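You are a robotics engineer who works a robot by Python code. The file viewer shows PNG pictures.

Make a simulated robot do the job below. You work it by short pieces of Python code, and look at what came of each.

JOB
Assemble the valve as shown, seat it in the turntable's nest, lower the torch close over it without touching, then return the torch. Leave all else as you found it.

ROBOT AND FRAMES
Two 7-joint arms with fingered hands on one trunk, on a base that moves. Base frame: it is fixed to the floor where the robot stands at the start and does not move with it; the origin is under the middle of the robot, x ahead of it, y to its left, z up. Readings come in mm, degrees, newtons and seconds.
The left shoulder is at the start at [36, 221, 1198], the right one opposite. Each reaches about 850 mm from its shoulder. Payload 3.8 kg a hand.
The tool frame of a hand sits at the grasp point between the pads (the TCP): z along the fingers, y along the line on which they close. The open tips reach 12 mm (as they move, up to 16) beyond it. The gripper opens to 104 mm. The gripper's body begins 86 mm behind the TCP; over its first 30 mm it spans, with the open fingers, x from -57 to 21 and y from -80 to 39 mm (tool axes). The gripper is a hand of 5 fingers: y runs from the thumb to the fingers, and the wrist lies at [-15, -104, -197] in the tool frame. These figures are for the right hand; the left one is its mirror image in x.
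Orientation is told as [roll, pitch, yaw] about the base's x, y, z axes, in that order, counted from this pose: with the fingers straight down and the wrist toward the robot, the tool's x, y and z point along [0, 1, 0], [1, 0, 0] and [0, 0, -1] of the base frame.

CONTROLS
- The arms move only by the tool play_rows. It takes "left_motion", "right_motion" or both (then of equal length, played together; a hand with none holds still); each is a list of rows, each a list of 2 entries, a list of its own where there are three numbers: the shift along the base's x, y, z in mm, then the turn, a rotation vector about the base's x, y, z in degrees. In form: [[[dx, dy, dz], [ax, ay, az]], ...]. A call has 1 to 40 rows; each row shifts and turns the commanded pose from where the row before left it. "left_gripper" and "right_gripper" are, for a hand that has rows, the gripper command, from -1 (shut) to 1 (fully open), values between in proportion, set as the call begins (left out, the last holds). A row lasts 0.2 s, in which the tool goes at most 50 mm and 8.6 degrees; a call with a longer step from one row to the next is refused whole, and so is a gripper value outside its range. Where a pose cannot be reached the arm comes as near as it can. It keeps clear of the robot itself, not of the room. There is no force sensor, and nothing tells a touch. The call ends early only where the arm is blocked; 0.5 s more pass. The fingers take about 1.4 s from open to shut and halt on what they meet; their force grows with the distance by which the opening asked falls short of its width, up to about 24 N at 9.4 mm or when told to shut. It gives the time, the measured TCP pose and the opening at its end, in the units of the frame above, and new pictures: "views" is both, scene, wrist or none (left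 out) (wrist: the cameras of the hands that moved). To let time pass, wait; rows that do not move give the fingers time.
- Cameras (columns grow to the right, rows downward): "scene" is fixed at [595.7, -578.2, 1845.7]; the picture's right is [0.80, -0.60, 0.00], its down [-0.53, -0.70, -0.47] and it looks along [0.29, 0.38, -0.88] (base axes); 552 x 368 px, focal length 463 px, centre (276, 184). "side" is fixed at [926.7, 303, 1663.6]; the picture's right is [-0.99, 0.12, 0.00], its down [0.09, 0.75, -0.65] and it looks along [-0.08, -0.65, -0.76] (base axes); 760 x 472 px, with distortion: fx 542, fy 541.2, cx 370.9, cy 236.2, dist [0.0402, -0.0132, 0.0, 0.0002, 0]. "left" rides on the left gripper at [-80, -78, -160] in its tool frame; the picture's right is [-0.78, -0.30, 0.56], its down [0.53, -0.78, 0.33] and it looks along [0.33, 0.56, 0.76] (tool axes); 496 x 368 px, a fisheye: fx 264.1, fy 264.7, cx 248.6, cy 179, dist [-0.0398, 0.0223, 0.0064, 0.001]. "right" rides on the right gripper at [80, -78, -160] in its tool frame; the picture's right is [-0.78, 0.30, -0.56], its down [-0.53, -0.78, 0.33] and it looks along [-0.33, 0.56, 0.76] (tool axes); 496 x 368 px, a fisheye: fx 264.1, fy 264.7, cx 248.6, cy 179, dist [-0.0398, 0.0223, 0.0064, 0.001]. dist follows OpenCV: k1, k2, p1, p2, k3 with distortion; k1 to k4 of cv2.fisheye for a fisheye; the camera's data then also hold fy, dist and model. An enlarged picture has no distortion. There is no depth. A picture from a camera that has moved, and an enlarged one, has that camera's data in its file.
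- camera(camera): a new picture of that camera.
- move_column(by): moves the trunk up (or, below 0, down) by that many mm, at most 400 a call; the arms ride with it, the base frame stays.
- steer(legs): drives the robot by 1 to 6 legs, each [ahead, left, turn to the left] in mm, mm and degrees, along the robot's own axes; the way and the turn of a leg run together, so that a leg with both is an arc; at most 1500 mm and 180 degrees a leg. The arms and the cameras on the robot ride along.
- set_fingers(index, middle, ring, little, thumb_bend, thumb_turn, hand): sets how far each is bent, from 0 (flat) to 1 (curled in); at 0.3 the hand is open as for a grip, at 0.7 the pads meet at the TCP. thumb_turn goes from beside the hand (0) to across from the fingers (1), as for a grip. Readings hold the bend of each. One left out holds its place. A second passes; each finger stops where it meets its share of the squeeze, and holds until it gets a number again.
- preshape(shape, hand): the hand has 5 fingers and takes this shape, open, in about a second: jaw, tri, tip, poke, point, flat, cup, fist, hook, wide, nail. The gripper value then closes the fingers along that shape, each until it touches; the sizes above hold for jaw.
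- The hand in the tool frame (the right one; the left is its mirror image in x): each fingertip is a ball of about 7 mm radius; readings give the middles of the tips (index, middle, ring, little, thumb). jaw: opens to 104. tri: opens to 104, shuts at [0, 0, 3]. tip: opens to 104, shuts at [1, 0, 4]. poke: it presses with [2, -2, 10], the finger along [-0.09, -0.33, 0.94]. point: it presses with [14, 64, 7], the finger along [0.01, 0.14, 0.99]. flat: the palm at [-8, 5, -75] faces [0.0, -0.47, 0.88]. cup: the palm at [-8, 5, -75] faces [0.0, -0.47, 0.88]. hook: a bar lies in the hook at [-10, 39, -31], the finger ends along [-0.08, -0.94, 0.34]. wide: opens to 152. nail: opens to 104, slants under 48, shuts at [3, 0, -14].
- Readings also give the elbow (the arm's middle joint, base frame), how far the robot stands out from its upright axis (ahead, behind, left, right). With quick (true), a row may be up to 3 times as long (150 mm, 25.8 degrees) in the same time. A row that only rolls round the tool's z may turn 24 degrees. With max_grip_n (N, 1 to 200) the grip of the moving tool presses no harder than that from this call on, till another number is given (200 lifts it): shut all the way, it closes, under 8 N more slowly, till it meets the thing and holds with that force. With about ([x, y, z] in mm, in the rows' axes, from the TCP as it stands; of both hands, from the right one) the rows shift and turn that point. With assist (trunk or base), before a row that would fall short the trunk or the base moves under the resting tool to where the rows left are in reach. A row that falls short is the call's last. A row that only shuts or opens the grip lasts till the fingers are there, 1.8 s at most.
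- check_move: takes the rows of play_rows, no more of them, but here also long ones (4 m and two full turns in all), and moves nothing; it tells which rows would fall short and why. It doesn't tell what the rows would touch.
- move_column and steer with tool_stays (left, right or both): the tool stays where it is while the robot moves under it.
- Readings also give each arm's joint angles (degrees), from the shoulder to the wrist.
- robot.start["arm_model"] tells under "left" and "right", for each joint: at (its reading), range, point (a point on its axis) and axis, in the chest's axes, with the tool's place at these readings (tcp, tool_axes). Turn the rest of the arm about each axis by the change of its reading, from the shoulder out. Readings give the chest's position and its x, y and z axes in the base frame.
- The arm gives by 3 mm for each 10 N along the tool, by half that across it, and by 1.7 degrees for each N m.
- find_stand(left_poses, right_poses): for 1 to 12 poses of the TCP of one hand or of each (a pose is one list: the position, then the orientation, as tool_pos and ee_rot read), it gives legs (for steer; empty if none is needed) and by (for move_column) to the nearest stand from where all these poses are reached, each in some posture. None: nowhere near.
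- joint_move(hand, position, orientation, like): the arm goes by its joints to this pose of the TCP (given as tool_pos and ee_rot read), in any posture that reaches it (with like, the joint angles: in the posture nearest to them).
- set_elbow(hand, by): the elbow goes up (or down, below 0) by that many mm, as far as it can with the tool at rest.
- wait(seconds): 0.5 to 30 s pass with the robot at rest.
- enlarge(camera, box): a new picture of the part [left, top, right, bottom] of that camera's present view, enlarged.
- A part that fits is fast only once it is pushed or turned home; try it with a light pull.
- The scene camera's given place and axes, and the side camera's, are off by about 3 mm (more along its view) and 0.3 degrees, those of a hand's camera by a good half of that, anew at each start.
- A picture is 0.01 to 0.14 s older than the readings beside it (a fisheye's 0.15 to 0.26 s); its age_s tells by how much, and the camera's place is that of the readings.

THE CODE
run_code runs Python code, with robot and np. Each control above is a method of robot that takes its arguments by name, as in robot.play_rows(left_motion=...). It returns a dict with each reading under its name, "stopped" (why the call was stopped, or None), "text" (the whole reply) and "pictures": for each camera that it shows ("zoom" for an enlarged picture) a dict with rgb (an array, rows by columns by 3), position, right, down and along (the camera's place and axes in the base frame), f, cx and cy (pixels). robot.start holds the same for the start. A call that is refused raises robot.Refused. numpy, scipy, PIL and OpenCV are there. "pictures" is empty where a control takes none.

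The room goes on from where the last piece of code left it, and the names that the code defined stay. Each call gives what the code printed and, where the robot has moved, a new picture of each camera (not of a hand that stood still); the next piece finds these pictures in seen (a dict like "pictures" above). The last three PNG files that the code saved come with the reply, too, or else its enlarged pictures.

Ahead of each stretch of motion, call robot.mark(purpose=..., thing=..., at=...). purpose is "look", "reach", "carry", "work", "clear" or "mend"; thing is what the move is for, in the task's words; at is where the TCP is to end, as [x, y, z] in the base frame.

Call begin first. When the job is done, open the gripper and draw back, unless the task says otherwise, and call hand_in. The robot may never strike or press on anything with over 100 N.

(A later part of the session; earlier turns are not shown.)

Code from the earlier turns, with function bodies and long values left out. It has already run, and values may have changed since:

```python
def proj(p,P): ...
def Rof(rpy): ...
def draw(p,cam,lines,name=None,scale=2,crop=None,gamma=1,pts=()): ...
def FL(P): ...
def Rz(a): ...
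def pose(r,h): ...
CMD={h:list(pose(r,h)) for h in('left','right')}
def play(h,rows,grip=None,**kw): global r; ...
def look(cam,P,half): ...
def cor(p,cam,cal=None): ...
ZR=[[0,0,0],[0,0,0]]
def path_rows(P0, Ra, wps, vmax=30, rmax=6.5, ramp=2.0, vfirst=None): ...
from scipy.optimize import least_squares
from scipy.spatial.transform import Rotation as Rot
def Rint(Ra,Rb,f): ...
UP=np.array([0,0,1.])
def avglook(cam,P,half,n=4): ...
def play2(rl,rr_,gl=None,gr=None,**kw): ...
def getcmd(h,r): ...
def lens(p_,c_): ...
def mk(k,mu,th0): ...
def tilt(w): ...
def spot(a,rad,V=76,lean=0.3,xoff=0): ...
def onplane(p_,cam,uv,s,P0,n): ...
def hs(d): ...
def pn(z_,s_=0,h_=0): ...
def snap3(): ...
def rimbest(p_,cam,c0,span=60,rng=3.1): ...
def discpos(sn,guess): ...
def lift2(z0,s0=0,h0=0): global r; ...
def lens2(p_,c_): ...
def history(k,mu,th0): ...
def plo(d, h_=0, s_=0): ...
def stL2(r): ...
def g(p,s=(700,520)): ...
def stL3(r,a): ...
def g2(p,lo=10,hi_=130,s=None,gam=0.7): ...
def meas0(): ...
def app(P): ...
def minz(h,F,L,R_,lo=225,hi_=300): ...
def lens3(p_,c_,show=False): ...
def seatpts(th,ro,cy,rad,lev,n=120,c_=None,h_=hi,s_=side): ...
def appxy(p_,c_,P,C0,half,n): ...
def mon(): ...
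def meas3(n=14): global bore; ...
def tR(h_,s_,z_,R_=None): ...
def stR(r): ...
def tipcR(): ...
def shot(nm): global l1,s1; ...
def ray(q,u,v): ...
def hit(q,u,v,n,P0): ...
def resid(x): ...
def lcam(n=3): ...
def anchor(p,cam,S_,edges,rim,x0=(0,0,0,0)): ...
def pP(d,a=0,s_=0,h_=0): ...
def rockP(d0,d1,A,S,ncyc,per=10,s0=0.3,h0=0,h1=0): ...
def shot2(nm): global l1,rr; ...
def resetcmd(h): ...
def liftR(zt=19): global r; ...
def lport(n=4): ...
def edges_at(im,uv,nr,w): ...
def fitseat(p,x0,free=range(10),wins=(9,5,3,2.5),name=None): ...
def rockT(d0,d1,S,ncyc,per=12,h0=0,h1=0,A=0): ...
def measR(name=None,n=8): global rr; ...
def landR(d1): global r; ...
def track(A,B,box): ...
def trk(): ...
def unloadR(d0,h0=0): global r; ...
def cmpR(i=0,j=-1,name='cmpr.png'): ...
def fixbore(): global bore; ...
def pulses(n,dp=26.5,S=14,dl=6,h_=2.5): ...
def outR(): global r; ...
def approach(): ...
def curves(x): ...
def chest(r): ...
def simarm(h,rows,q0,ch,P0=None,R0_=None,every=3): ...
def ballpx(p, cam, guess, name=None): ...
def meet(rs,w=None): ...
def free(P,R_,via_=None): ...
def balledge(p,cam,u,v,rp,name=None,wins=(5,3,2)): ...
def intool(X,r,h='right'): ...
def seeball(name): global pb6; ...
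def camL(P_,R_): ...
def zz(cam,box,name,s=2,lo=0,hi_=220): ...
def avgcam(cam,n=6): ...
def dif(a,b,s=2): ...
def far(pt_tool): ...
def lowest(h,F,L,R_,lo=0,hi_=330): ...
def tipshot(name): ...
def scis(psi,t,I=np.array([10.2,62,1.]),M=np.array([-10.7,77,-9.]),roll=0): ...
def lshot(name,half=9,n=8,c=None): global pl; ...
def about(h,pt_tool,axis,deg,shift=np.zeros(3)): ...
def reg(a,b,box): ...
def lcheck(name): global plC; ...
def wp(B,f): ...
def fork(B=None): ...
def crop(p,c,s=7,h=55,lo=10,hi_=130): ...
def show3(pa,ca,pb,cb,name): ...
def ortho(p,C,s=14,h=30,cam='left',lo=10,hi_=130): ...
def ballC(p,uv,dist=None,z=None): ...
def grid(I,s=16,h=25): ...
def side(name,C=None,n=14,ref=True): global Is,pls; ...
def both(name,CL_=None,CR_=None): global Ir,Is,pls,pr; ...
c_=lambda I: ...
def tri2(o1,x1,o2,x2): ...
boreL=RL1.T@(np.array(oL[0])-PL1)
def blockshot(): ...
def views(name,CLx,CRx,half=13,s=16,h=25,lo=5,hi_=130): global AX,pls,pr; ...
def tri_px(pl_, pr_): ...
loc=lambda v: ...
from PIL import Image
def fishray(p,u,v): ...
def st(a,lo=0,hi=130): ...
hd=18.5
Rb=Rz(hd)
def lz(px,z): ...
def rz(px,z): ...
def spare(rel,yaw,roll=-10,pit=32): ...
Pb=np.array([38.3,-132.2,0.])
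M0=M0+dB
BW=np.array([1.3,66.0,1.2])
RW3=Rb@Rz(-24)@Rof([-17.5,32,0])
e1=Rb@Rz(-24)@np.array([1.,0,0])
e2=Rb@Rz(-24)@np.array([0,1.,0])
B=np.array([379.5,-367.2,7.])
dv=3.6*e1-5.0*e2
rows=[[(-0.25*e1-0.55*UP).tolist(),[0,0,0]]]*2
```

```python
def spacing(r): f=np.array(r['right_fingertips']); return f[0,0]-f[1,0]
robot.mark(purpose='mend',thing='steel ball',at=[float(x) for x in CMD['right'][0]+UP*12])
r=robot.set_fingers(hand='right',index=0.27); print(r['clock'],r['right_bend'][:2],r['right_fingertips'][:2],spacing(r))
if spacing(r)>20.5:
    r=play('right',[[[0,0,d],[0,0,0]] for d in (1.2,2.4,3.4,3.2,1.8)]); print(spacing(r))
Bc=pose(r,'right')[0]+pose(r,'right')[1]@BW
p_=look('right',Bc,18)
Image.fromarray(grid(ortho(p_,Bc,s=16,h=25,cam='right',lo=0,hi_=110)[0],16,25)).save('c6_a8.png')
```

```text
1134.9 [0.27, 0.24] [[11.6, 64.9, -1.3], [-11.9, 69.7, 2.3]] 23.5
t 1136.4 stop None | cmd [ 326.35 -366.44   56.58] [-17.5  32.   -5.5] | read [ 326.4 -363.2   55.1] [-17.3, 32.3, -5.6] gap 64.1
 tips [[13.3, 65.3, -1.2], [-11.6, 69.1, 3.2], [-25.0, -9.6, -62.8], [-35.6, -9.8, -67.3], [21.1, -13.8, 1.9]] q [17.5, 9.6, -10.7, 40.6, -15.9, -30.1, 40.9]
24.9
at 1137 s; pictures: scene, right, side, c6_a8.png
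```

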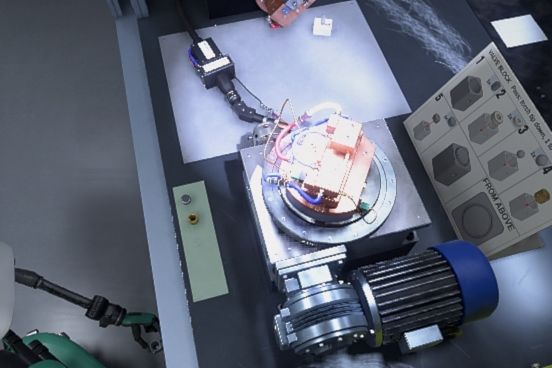

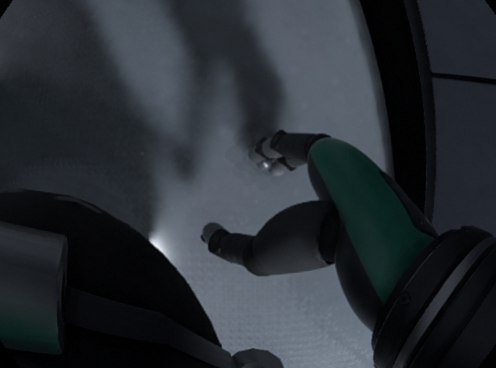

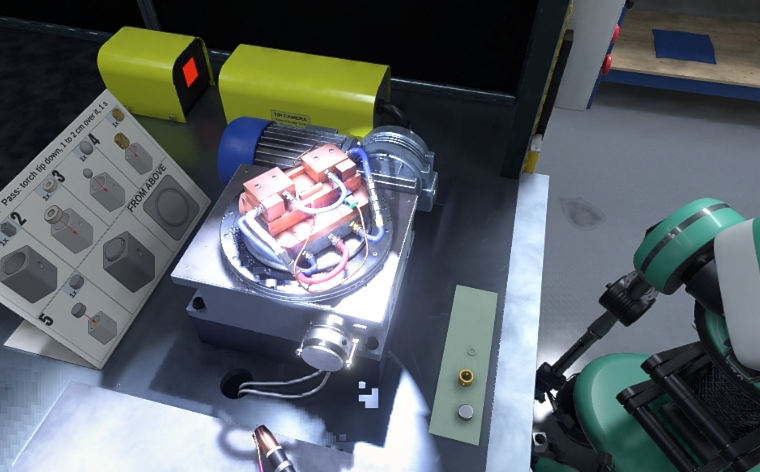

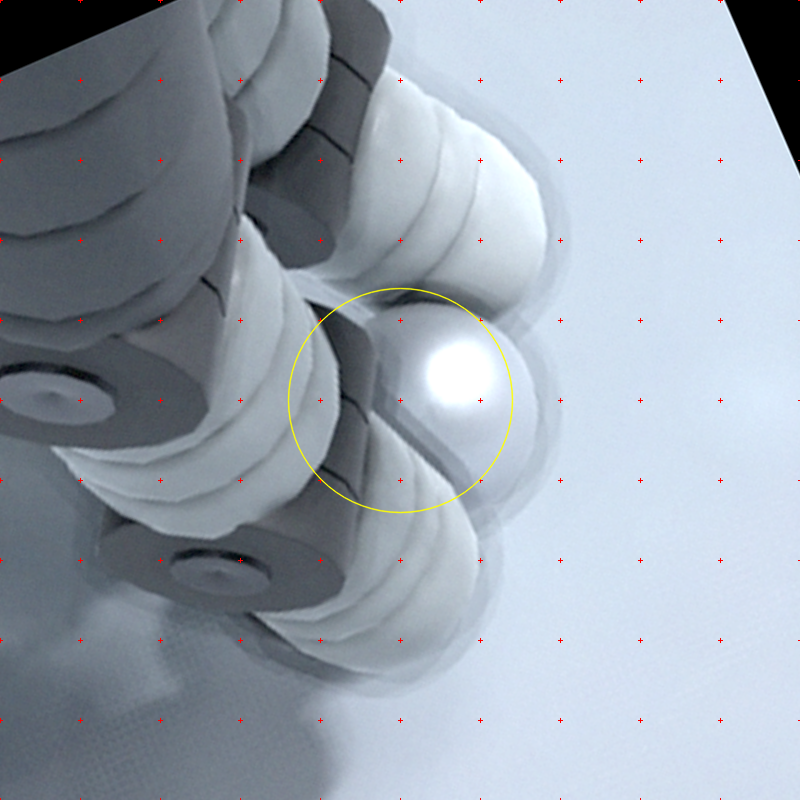

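```python
BW2=np.array([0.8,66.3,2.8]); RE=Rz(64)@RW3; Rq=Rint(RW3,RE,0.45)
dors=Rz(hd-24+64)@np.array([1.,0,0]); Bt=M0+UP*17.5-2.0*dors
B0=CMD['right'][0]+RW3@BW2
wps=[(CMD['right'][0]+UP*42+Rb@np.array([4,0,0]),Rint(RW3,RE,0.03)),(B0+Rb@np.array([62,42,0])+UP*192-Rq@BW2,Rq),(Bt+Rb@np.array([-10,-46,14])-RE@BW2,Rint(RW3,RE,0.96)),(Bt-RE@BW2,RE)]
rows=path_rows(*CMD['right'],wps,42,8,1.6); print(len(rows))
t=robot.check_move(right_motion=rows)['text']; print(t[:250])
if t.startswith('every'):
    robot.mark(purpose='carry',thing='steel ball',at=[float(x) for x in wps[-1][0]])
    r=play('right',rows); print(spacing(r))
    p_=look('right',M0+UP*10,42); q_=look('left',M0+UP*10,42)
    Image.fromarray(np.hstack([g2(q_,0,120,1.5),g2(p_,0,120,1.5)])).save('c6_a9.png')
```

```text
12
every row is in reach
right fingertips at the last pose, as now bent (base frame): [[427.0, -145.0, 307.0], [451.0, -154.0, 308.0], [429.0, -177.0, 406.0], [439.0, -178.0, 413.0], [385.0, -201.0, 345.0]]
t 1139.4 stop None | cmd [ 409.93 -200.05  345.78] [-17.5  32.   58.5] | read [ 410.5 -196.   343.8] [-17.6, 32.3, 58.1] gap 61.8
 tips [[15.1, 62.6, 1.4], [-10.7, 70.6, 3.4], [-25.0, -9.6, -62.8], [-35.6, -9.8, -67.3], [21.1, -15.1, 1.8]] q [8.6, 29.6, -35.0, 120.9, -5.4, -80.8, -4.8]
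25.799999999999997
at 1139 s; pictures: scene, right, side, c6_a9.png
```

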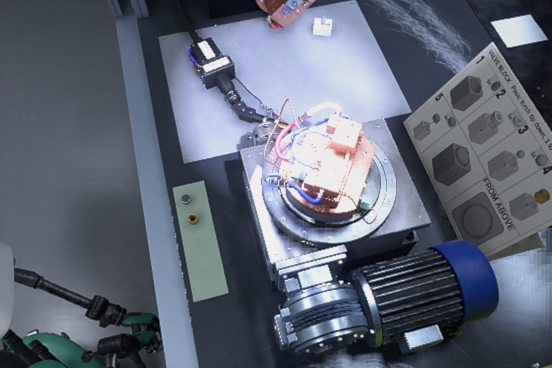

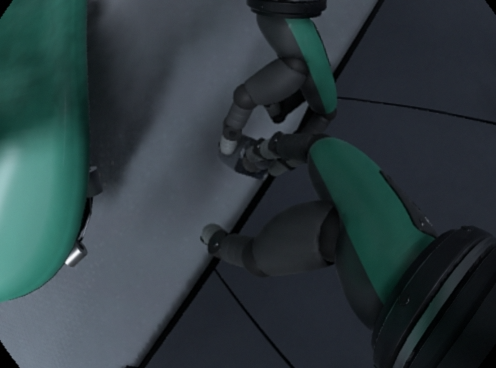

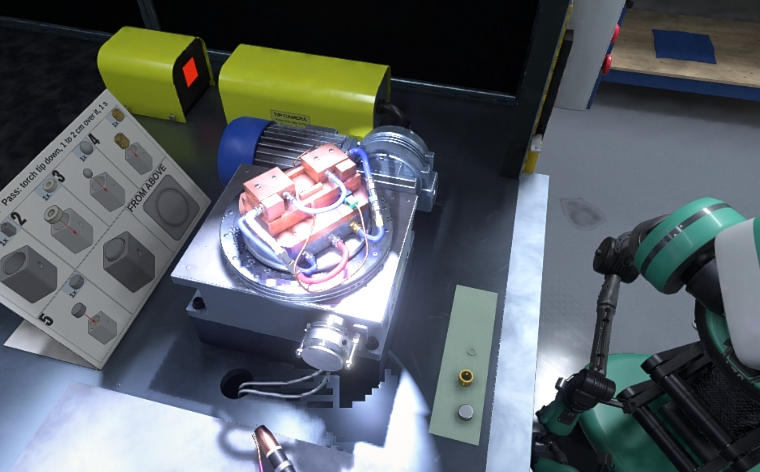

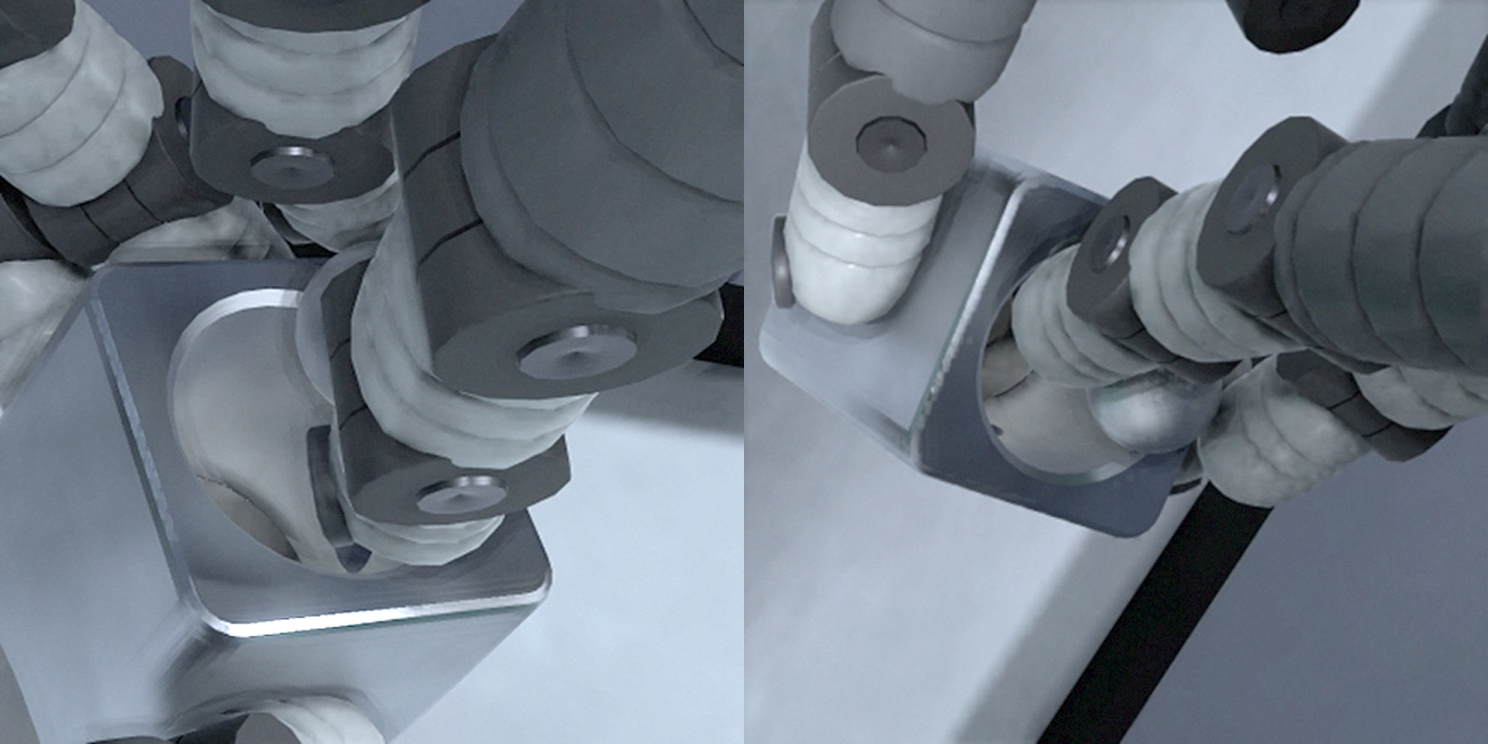

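```python
r=robot.set_fingers(hand='right',middle=0.14); print(r['clock'],r['right_bend'][:2],r['right_fingertips'][:2])
r=robot.wait(seconds=0.5); print(r['clock'],r['right_bend'][:2],r['right_fingertips'][:2])
p_=avglook('right',M0+UP*3,42,3); q_=avglook('left',M0+UP*3,42,3)
Image.fromarray(np.hstack([g2(q_,0,120,1.5),g2(p_,0,120,1.5)])).save('c6_b1.png')
```

```text
1140.3 [0.28, 0.14] [[15.1, 62.6, 1.4], [-11.5, 85.7, -4.2]]
1140.8 [0.28, 0.14] [[15.1, 62.6, 1.4], [-11.5, 85.7, -4.2]]
at 1141 s; pictures: scene, side, c6_b1.png
```

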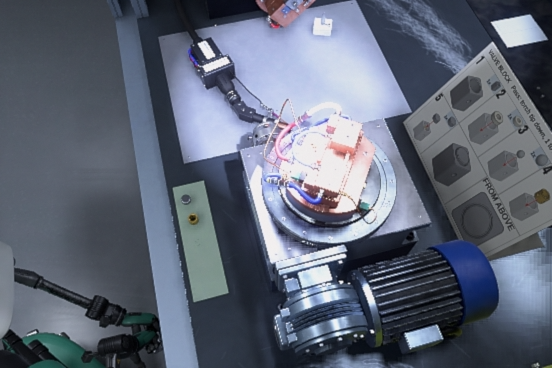

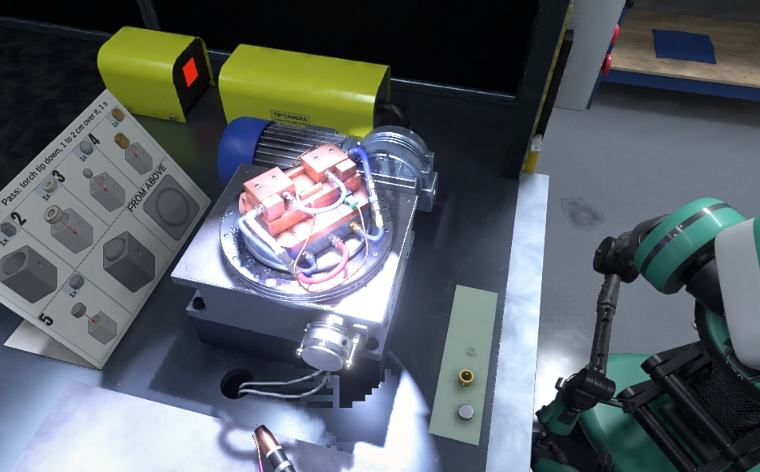

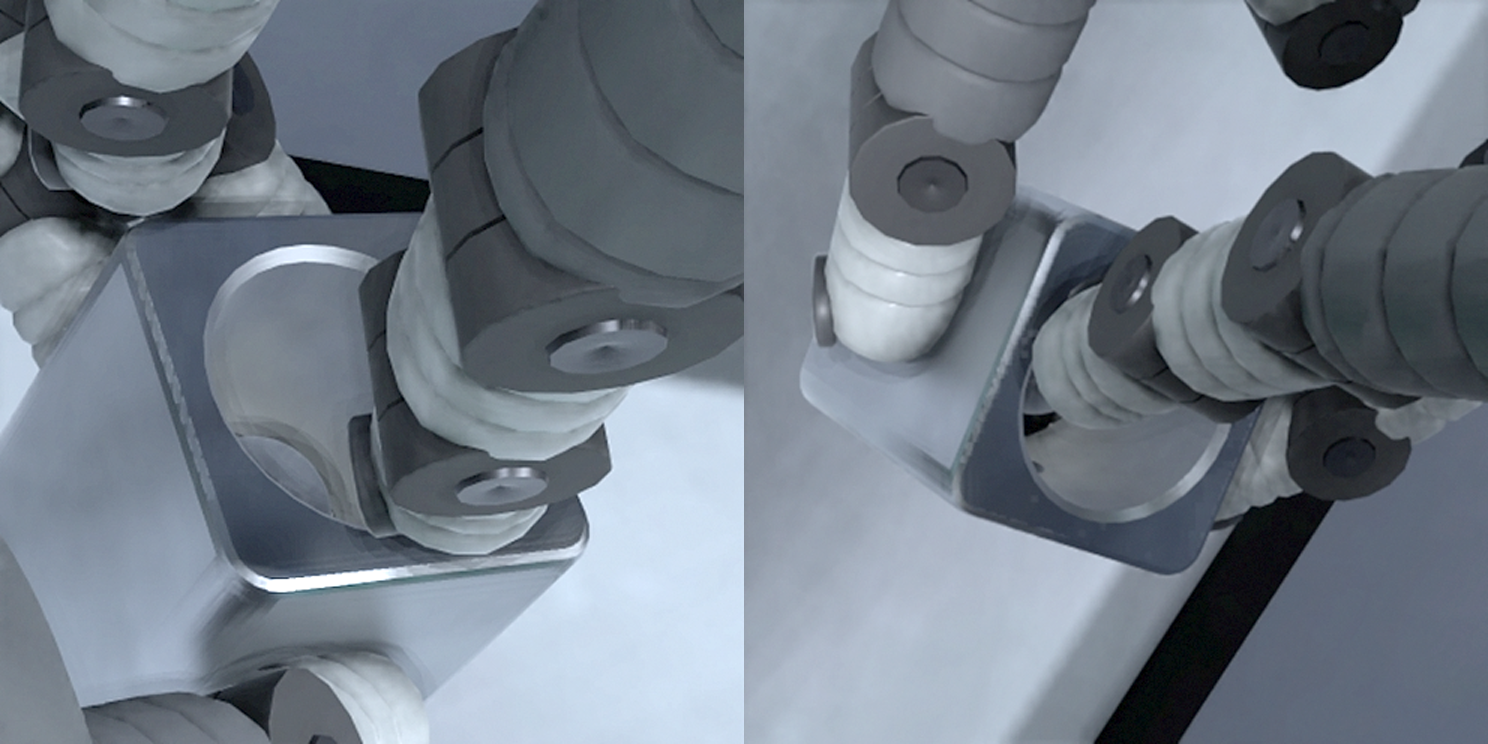

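```python
resetcmd('right'); resetcmd('left')
RR1=Rb@Rof([0,15,12]); PR1=Pb+Rb@np.array([335,-290,520.])
RL1=Rb@Rof([-56,0,-12]); PL1=Pb+Rb@np.array([350,20,490.])
wr=[(CMD['right'][0]+Rb@np.array([-5,-45,50]),None),(PR1,RR1)]
rr=path_rows(*CMD['right'],wr,30,6,2)
rl=[[[0,0,0],[0,0,0]]]*3+path_rows(*CMD['left'],[(PL1,RL1)],28,5,3)
n=max(len(rr),len(rl)); rr=rr+[[[0,0,0],[0,0,0]]]*(n-len(rr)); rl=rl+[[[0,0,0],[0,0,0]]]*(n-len(rl))
print(n,FL(PR1),FL(PL1)); print(robot.check_move(left_motion=rl,right_motion=rr)['text'][:700])
ch=chest(r); simarm('right',rr,r['right_joint angles'],ch); simarm('left',rl,r['left_joint angles'],ch)
```

```text
16 [ 528.03 -111.55  520.  ] [338.28 134.05 490.  ]
right hand would fall short: row 7, 8, 9, 10, 11 (row 7: joint 4 at its end (1 is at the shoulder); short by 10.0 mm and 2.0 degrees; the last pose is in reach with the trunk moved by 50.0 mm; with assist the robot looks for a place from which the rows are in reach)
left fingertips at the last pose, as now bent (base frame): [[385.0, -9.0, 496.0], [383.0, 2.0, 482.0], [352.0, 65.0, 507.0], [351.0, 76.0, 500.0], [341.0, -8.0, 489.0]]
right fingertips at the last pose, as now bent (base frame): [[491.0, -258.0, 503.0], [525.0, -268.0, 502.0], [466.0, -320.0, 583.0], [472.0, -329.0, 588.0], [424.0, -291.0, 522.0]]
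0 [457. -33. 349.] elbow [ 373. -333.  621.] wrist [415. -11. 568.] err 0.0 marg 22 [  8.  31. -34. 122.  -4. -81.  -5.]
3 [484. -71. 404.] elbow [ 392. -377.  658.] wrist [445. -54. 624.] err 0.0 marg 9 [  0.  40. -23. 135.   5. -83.  -4.]
6 [506. -97. 458.] elbow [ 382. -420.  706.] wrist [ 484. -108.  674.] err 9.7 marg 0 [-15.  45.   2. 144.  21. -77.   4.]
9 [ 524. -111.  506.] elbow [ 335. -435.  726.] wrist [ 524. -168.  695.] err 56.7 marg 0 [-27.  38.  24. 144.  36. -74.   6.]
12 [ 528. -112.  520.] elbow [ 319. -433.  725.] wrist [ 532. -183.  703.] err 66.5 marg 0 [-27.  34.  29. 144.  40. -74.   7.]
15 [ 528. -112.  520.] elbow [ 318. -433.  724.] wrist [ 532. -183.  703.] err 66.5 marg 0 [-27.  34.  29. 144.  40. -74.   6.]
0 [464.  28. 274.] elbow [117. 278. 608.] wrist [318. 166. 372.] err 0.0 marg 39 [ 57.  16. -96.  62.  34.  15.  67.]
3 [462.  30. 278.] elbow [111. 280. 608.] wrist [315. 168. 376.] err 0.0 marg 40 [ 56.  17. -95.  64.  34.  14.  66.]
6 [433.  54. 328.] elbow [ 41. 307. 618.] wrist [279. 184. 426.] err 0.0 marg 54 [ 49.  31. -83.  86.  34.   5.  59.]
9 [395.  86. 393.] elbow [-38. 316. 642.] wrist [232. 205. 491.] err 0.0 marg 38 [ 36.  44. -68. 106.  32.  -4.  57.]
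12 [357. 118. 458.] elbow [-102.  319.  684.] wrist [187. 225. 555.] err 0.0 marg 20 [ 20.  55. -51. 124.  30.  -8.  60.]
15 [338. 134. 490.] elbow [-128.  321.  713.] wrist [164. 235. 588.] err 0.0 marg 13 [ 10.  61. -41. 131.  28.  -9.  63.]
at 1141 s; pictures: scene, side
```

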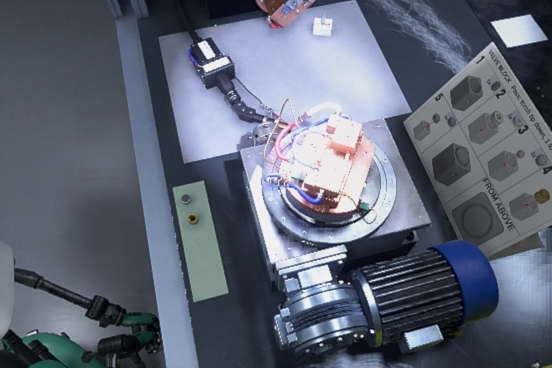

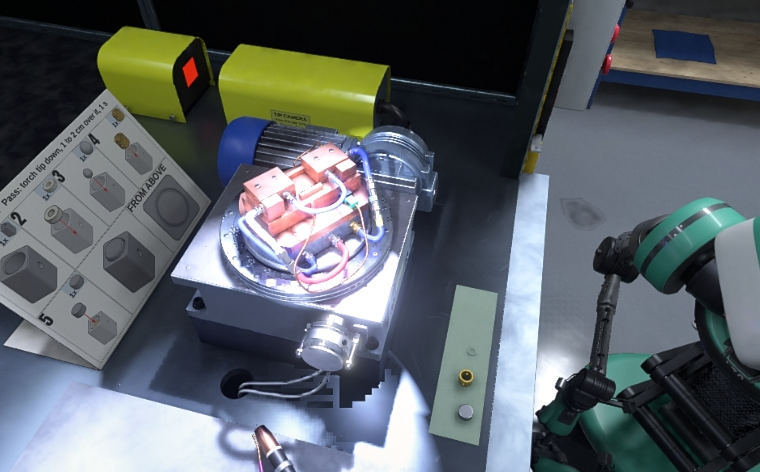

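```python
RR1=Rb@Rof([0,12,10]); PR1=Pb+Rb@np.array([315,-235,385.])
PL1=Pb+Rb@np.array([365,30,480.])
wr=[(CMD['right'][0]+Rb@np.array([-12,-45,32]),Rint(CMD['right'][1],RR1,0.15)),(PR1,RR1)]
rr=path_rows(*CMD['right'],wr,22,5,2)
rl=[ZR]*3+path_rows(*CMD['left'],[(PL1,RL1)],30,5,3)
n=max(len(rr),len(rl)); rr=rr+[ZR]*(n-len(rr)); rl=rl+[ZR]*(n-len(rl))
t=robot.check_move(left_motion=rl,right_motion=rr)['text']; print(n,FL(PR1),FL(PL1),t[:500])
if t.startswith('every'):
    robot.mark(purpose='clear',thing='steel ball',at=[float(x) for x in PR1])
    r=play2(rl,rr,max_grip_n=200)
    print(r['left_joint angles'],r['right_joint angles'])
```

```text
15 [477.12 -82.68 385.  ] [343.2  151.39 480.  ] every row is in reach
left fingertips at the last pose, as now bent (base frame): [[396.0, 6.0, 485.0], [394.0, 16.0, 472.0], [363.0, 79.0, 496.0], [362.0, 90.0, 489.0], [352.0, 7.0, 478.0]]
right fingertips at the last pose, as now bent (base frame): [[457.0, -214.0, 372.0], [491.0, -225.0, 372.0], [426.0, -276.0, 448.0], [432.0, -285.0, 453.0], [388.0, -245.0, 387.0]]
left cmd [374.9  12.1 480. ] [-56.   -0.    6.5] read [374.8, 12.6, 479.7] [-56.0, 0.1, 6.6] gap 23.3
right cmd [ 411.6 -255.1  385. ] [ 0.  12.  28.5] read [411.5, -256.7, 385.3] [-0.1, 12.1, 28.9] gap 61.8
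t 1144.2 stopped None
[16.1, 62.4, -45.1, 127.9, 32.8, -6.5, 61.9] [-23.7, 34.7, -1.6, 135.4, 10.4, -52.5, 18.8]
at 1144 s; pictures: scene, right, left, side
```

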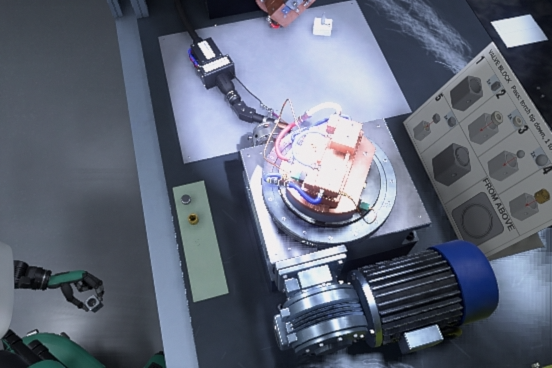

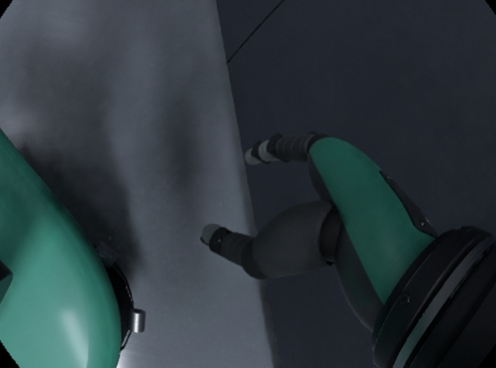

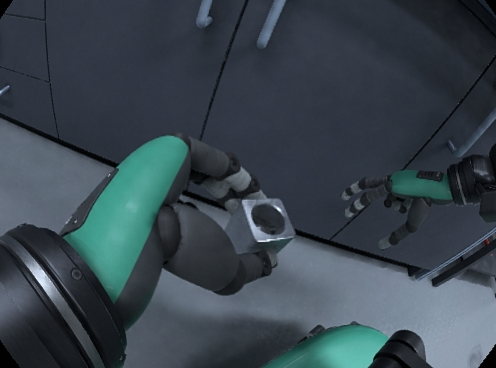

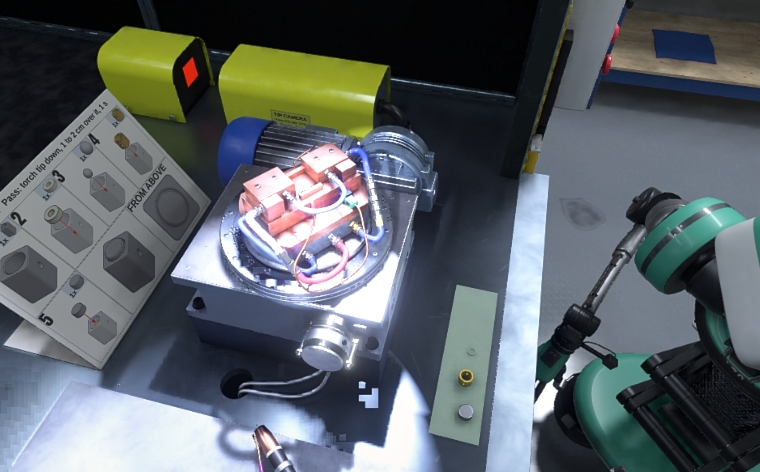

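```python
robot.mark(purpose='carry',thing='valve block',at=[374.9,12.1,874.])
r=robot.move_column(by=394); print(r['text'][:1200])
resetcmd('left'); resetcmd('right')
PLn,RLn=pose(r,'left'); mouth=PLn+RLn@boreL
ims=[]
for c in('scene','side','left'):
    try: ims.append(np.array(Image.fromarray(look(c,mouth,35)['rgb']).resize((600,600),Image.BICUBIC)))
    except Exception as ex: print(c,ex)
Image.fromarray(np.hstack(ims)).save('c6_b2.png')
```

```text
clock: 1149.6
left_tool_pos: [376.2, 11.7, 871.5]
left_ee_rot: [-55.7, -0.1, 6.6]
left_finger_gap: 23.4
left_shape: tri
left_bend: [0.6, 0.61, 1.0, 1.0, 0.57, 1.0]
left_fingertips: [[-9.0, 18.9, 3.8], [8.3, 18.7, 4.1], [25.4, -4.9, -65.2], [37.5, -4.2, -70.9], [-0.8, -23.7, 2.8]]
left_joint angles: [42.4, 52.5, -93.0, 98.2, 48.4, 7.1, 68.7]
left_elbow: [40.4, 323.9, 1166.6]
right_tool_pos: [411.1, -254.8, 779.6]
right_ee_rot: [-0.1, 11.9, 28.5]
right_finger_gap: 61.8
right_shape: fingers
right_bend: [0.28, 0.14, 1.0, 1.0, 0.66, 0.89]
right_fingertips: [[15.1, 62.6, 1.4], [-11.5, 85.7, -4.2], [-25.0, -9.6, -62.8], [-35.6, -9.8, -67.3], [21.1, -15.1, 1.8]]
right_joint angles: [-18.7, 30.9, -13.9, 108.9, 17.3, -56.7, 13.6]
right_elbow: [112.8, -492.7, 1070.2]
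trunk travel left (down, up): [-394.0, 63.0]
robot x, y, heading: [38.1, -132.1, 18.4]
stands out: [431.0, 384.0, 503.0, 439.0]
chest position: [13.1, -142.5, 1321.6]
chest axes: [[0.9481, 0.3176, -0.0129], [-0.3176, 0.9482, -0.0001], [0.0122, 0.0042, 0.9999]]
at 1150 s; pictures: scene, right, left, side, c6_b2.png
```

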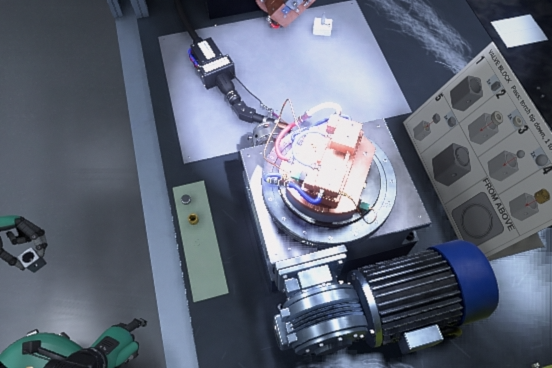

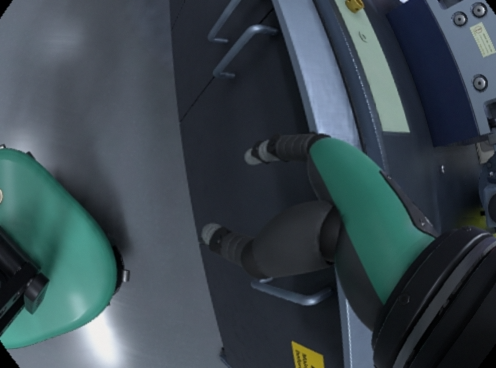

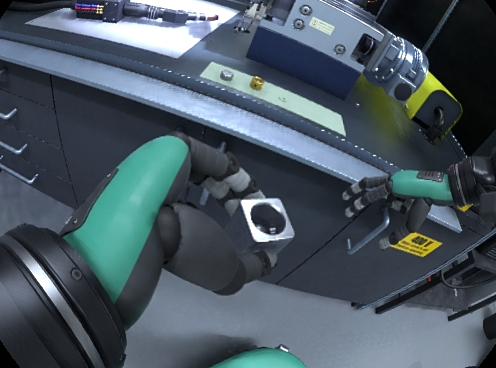

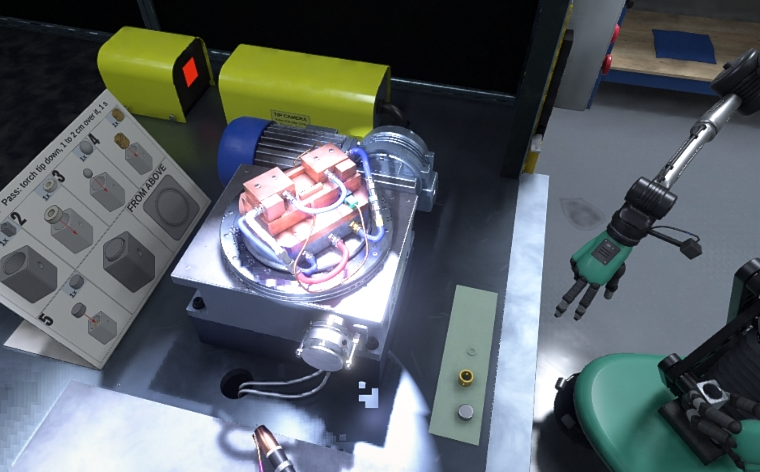

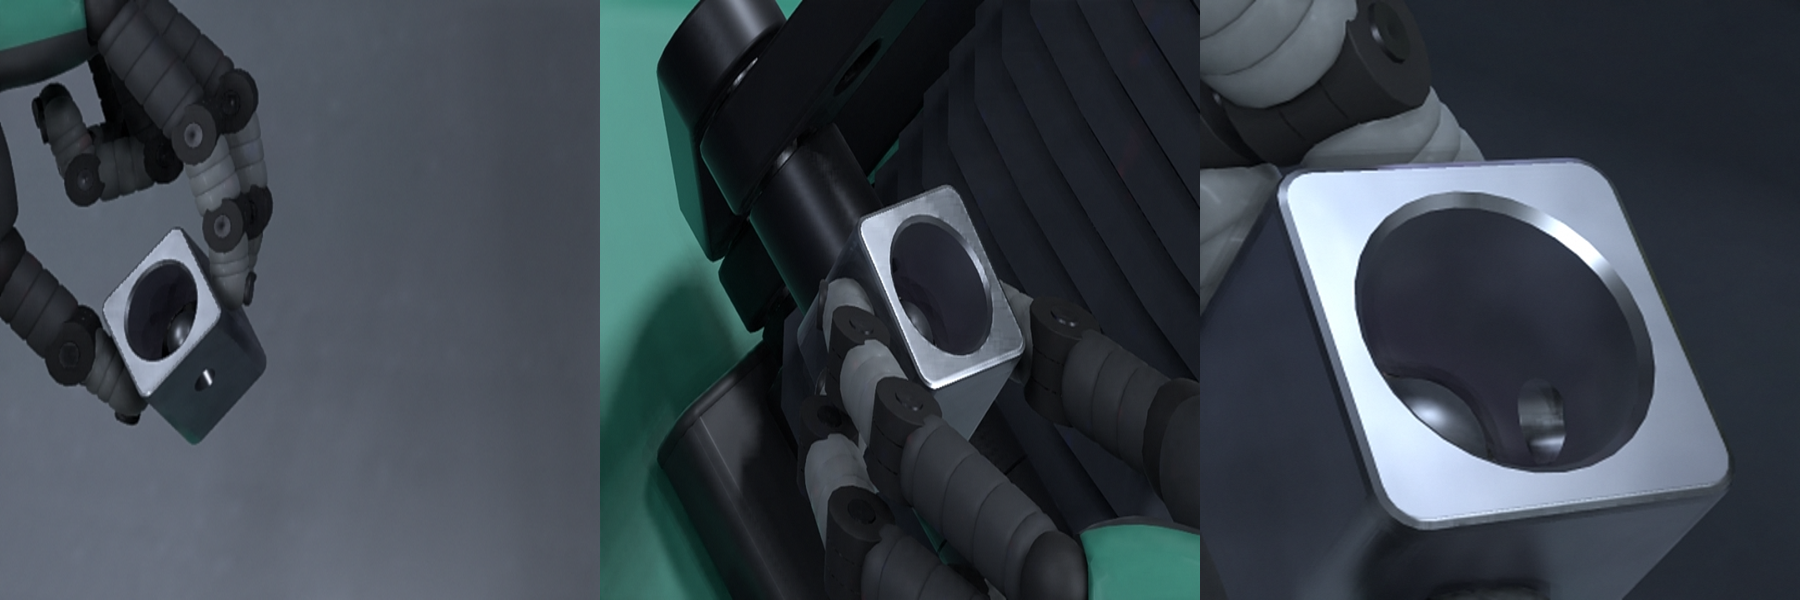

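```python
STAND=np.array([352.2,45.2,0.]); HS=-21.3
RL2=Rb@Rof([-56,0,-5.5]); PL2=Pb+Rb@np.array([385,-140,915.])
RR2=Rb@Rof([0,0,0]); PR2=Pb+Rb@np.array([315,-320,930.])
rr=path_rows(*CMD['right'],[(CMD['right'][0]+UP*80+Rb@np.array([-8,-25,0]),Rint(CMD['right'][1],RR2,0.5)),(PR2,RR2)],28,5,2)
rl=path_rows(*CMD['left'],[(PL2,RL2)],24,5,3)
n=max(len(rr),len(rl)); rr=rr+[ZR]*(n-len(rr)); rl=rl+[ZR]*(n-len(rl))
t=robot.check_move(left_motion=rl,right_motion=rr)['text']; print(n,t[:500])
th=np.radians(HS-18.4); D=Rz(18.4).T@(STAND-np.array([38.1,-132.1,0]))
V=np.array([[np.sin(th),-(1-np.cos(th))],[1-np.cos(th),np.sin(th)]])/th; al=np.linalg.solve(V,D[:2]); leg=[float(al[0]),float(al[1]),float(np.degrees(th))]; print(leg)
if t.startswith('every'):
    robot.mark(purpose='carry',thing='valve block',at=[float(x) for x in STAND+Rz(HS)@np.array([385,-140,915.])])
    r=play2(rl,rr)
    r=robot.steer(legs=[leg]); print(r['text'][:1300])
```

```text
11 every row is in reach
left fingertips at the last pose, as now bent (base frame): [[468.0, -146.0, 922.0], [466.0, -137.0, 908.0], [427.0, -77.0, 933.0], [425.0, -66.0, 926.0], [425.0, -151.0, 916.0]]
right fingertips at the last pose, as now bent (base frame): [[493.0, -303.0, 929.0], [524.0, -320.0, 934.0], [437.0, -363.0, 992.0], [441.0, -374.0, 997.0], [418.0, -322.0, 928.0]]
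[315.7923386136898, 188.94856759494357, -39.7]
left cmd [ 447.8 -142.8  915. ] [-56.  -0.  13.] read [447.4, -142.1, 915.8] [-56.2, 0.3, 12.9] gap 23.4
right cmd [ 438.6 -335.7  930. ] [ 0.   0.  18.5] read [440.0, -336.2, 929.6] [-0.1, 0.2, 19.0] gap 61.8
t 1152.3 stopped None
clock: 1155.2
left_tool_pos: [662.7, -225.4, 916.5]
left_ee_rot: [-56.3, 0.1, -27.0]
left_finger_gap: 23.4
left_shape: tri
left_bend: [0.6, 0.61, 1.0, 1.0, 0.57, 1.0]
left_fingertips: [[-9.0, 18.9, 3.8], [8.3, 18.7, 4.1], [25.4, -4.9, -65.2], [37.5, -4.2, -70.9], [-0.8, -23.7, 2.8]]
left_joint angles: [14.2, 20.3, -54.9, 96.8, 22.5, -24.6, 68.3]
left_elbow: [550.0, 289.5, 1050.6]
right_tool_pos: [533.9, -368.3, 929.6]
right_ee_rot: [0.1, 0.1, -20.8]
right_finger_gap: 61.8
right_shape: fingers
right_bend: [0.28, 0.14, 1.0, 1.0, 0.66, 0.89]
right_fingertips: [[15.1, 62.6, 1.4], [-11.5, 85.7, -4.2], [-25.0, -9.6, -62.8], [-35.6, -9.8, -67.3], [21.1, -15.1, 1.8]]
right_joint angles: [-38.7, 38.4, 14.8, 133.1, 27.6, -57.9, 18.8]
right_elbow: [106.1, -299.8, 1135.3]
trunk travel left (down, up): [-394.0, 63.0]
robot x, y, heading: [355.6, 46.9, -21.4]
stands out: [446.0, 353.0, 373.0, 484.0]
chest position: [327.2, 53.2, 1323.9]
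chest axes: [[0.9318, -0.3629, -0.0107], [0.363, 0.9318, 0.0005], [0.0098, -0.0044, 0.9999]]
at 1155 s; pictures: scene, right, left, side
```

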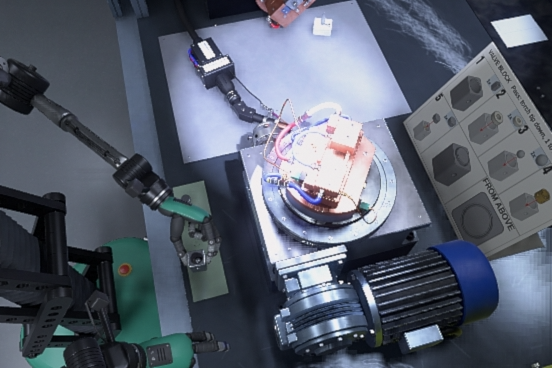

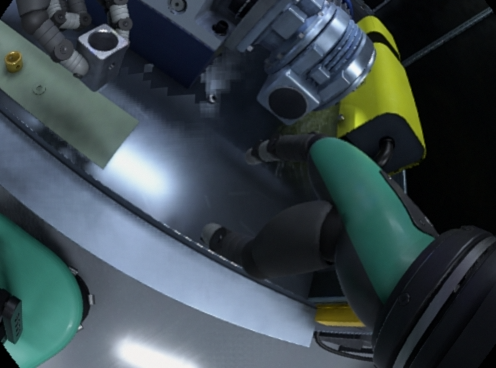

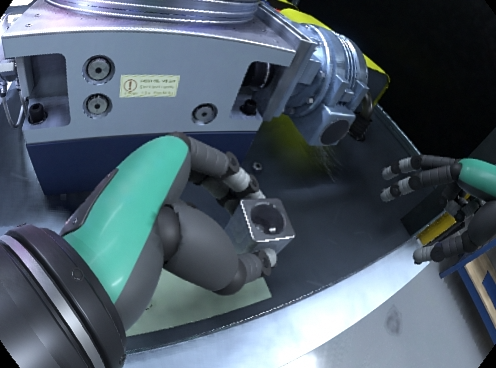

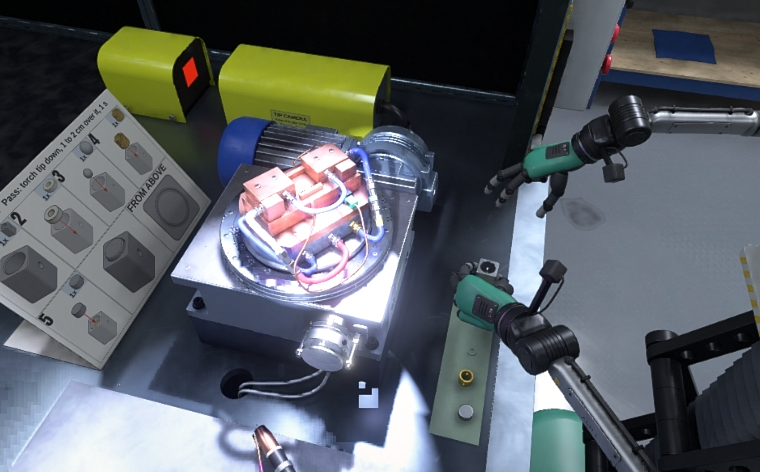

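```python
Pb=np.array([355.6,46.9,0.]); hd=-21.4; Rb=Rz(hd)
resetcmd('left'); resetcmd('right')
PLn,RLn=pose(r,'left'); mouth=PLn+RLn@boreL; print(mouth)
def boxlines(C,Rk,w=17,H=43):
    sq=lambda z:np.array([C+Rk@np.array([a*w,b*w,z]) for a,b in((1,1),(1,-1),(-1,-1),(-1,1),(1,1))])
    ring=np.array([C+Rk@np.array([13.3*np.cos(a),13.3*np.sin(a),0]) for a in np.linspace(0,2*np.pi,40)])
    return [sq(0),ring,sq(-H)]+[np.array([sq(0)[i],sq(-H)[i]]) for i in range(4)]
PIC={c:avglook(c,mouth-UP*20,42,4) for c in('left','right','side','scene')}
Image.fromarray(np.hstack([np.array(Image.fromarray(draw(PIC[c],c,boxlines(mouth,Rz(-27)),scale=700/PIC[c]['rgb'].shape[0],gamma=0.7))) for c in('left','right')])).save('c6_b3.png')
Image.fromarray(np.hstack([np.array(Image.fromarray(draw(PIC[c],c,boxlines(mouth,Rz(-27)),scale=700/PIC[c]['rgb'].shape[0],gamma=0.7)))[:699] for c in('side','scene')])).save('c6_b4.png')
```

```text
[ 661.32 -227.26  935.76]
at 1155 s; pictures: c6_b3.png
```

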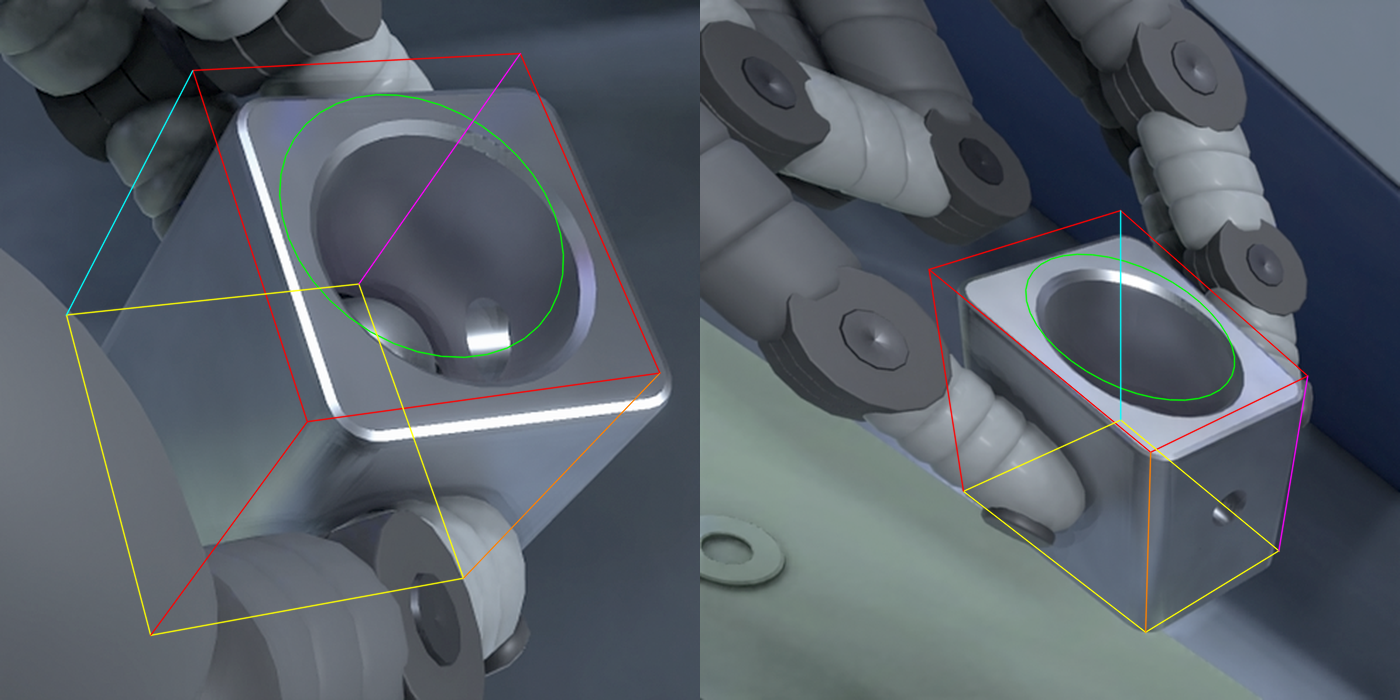

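```python
def blockcurves(C,Rk,o):
    a=np.linspace(0,2*np.pi,240); W=lambda X:C+np.asarray(X)@Rk.T; t=np.linspace(-14,14,120); cv={}
    cv['rim']=W(np.c_[13.43*np.cos(a),13.43*np.sin(a),0*a])
    for nm,w,z in(('ch',16.6,-0.4),('bot',16.7,-42.7)):
        cv[nm]=np.vstack([W(np.c_[s*w+0*t,t,z+0*t]) for s in(1,-1)]+[W(np.c_[t,s*w+0*t,z+0*t]) for s in(1,-1)])
    v=Rk.T@(o-C); n=np.array([-v[1],v[0]]); n/=np.linalg.norm(n); zz_=np.linspace(-43,0,150); L=[]
    for s in(1,-1):
        c=np.sign(s*n)*14; d=np.array(v[:2])-c; nn=np.array([-d[1],d[0]]); nn*=s/np.linalg.norm(nn); pxy=c+3*nn; L.append(W(np.c_[pxy[0]+0*zz_,pxy[1]+0*zz_,zz_]))
    cv['sil']=np.vstack(L); return cv
obs={'left':{'rim':[(311,215),(410,120),(597,290),(505,387),(330,155),(360,315),(560,205)],'ch':[(243,125),(335,410),(385,436),(650,402)],'sil':[(232,122),(103,340),(662,410),(524,549)]},
     'right':{'rim':[(336,310),(400,268),(545,375),(495,416)],'sil':[(602,400),(579,550),(264,300),(269,365)],'bot':[(462,631),(565,575),(280,503),(430,624)]}}
def res(x):
    C=mouth+x[:3]; Rk=Rot.from_rotvec(np.radians(x[3:6])).as_matrix()@Rz(-27); out=[]
    for c in obs:
        q=cor(PIC[c],c); k=700/PIC[c]['rgb'].shape[0]; cv=blockcurves(C+(x[6:9] if c=='right' else 0),Rk,q['position'])
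        for nm,pts in obs[c].items():
            uv=proj(q,cv[nm])*k
            for p_ in pts:
                d=np.linalg.norm(uv-np.array(p_),axis=1); i=np.argmin(d); j=i+1 if i+1<len(uv) and np.linalg.norm(uv[i+1]-uv[i])<15 else i-1
                tt=uv[j]-uv[i]; tt/=np.linalg.norm(tt); e=np.array(p_)-uv[i]; out.append(e[0]*tt[1]-e[1]*tt[0] if d[i]<8 else d[i])
    return np.r_[out,x[6:9]*1.5]
s=least_squares(res,np.r_[0,-3,-2,0,0,0,0,0,0.],loss='soft_l1',f_scale=2,diff_step=None,x_scale=1); print(np.round(s.x,2),np.round(s.fun,1))
Ck=mouth+s.x[:3]; Rk=Rot.from_rotvec(np.radians(s.x[3:6])).as_matrix()@Rz(-27); print('axis',Rk[:,2],'tilt',np.degrees(np.arccos(Rk[2,2])))
Image.fromarray(np.hstack([draw(PIC[c],c,boxlines(Ck+(s.x[6:9] if c=='right' else 0),Rk),scale=660/PIC[c]['rgb'].shape[0],gamma=0.7)[:655] for c in('left','right','side')])).save('c6_b5.png')
```

```text
[-3.2  -2.19 -1.81  1.55 -0.06 -0.89  1.98  0.06  1.28] [-3.  -0.5 -2.4 -3.8 -2.8  3.   4.1 -0.8  0.   1.4 -2.2 -2.   0.6  0.1  0.3 -3.9 -0.3  3.   1.2  7.9 -0.7 -5.8 -4.5 -0.9 -4.3  0.1 -0.3  3.   0.1
  1.9]
axis [-0.   -0.03  1.  ] tilt 1.5489781467741508
at 1155 s; pictures: none, as the robot has not moved
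```

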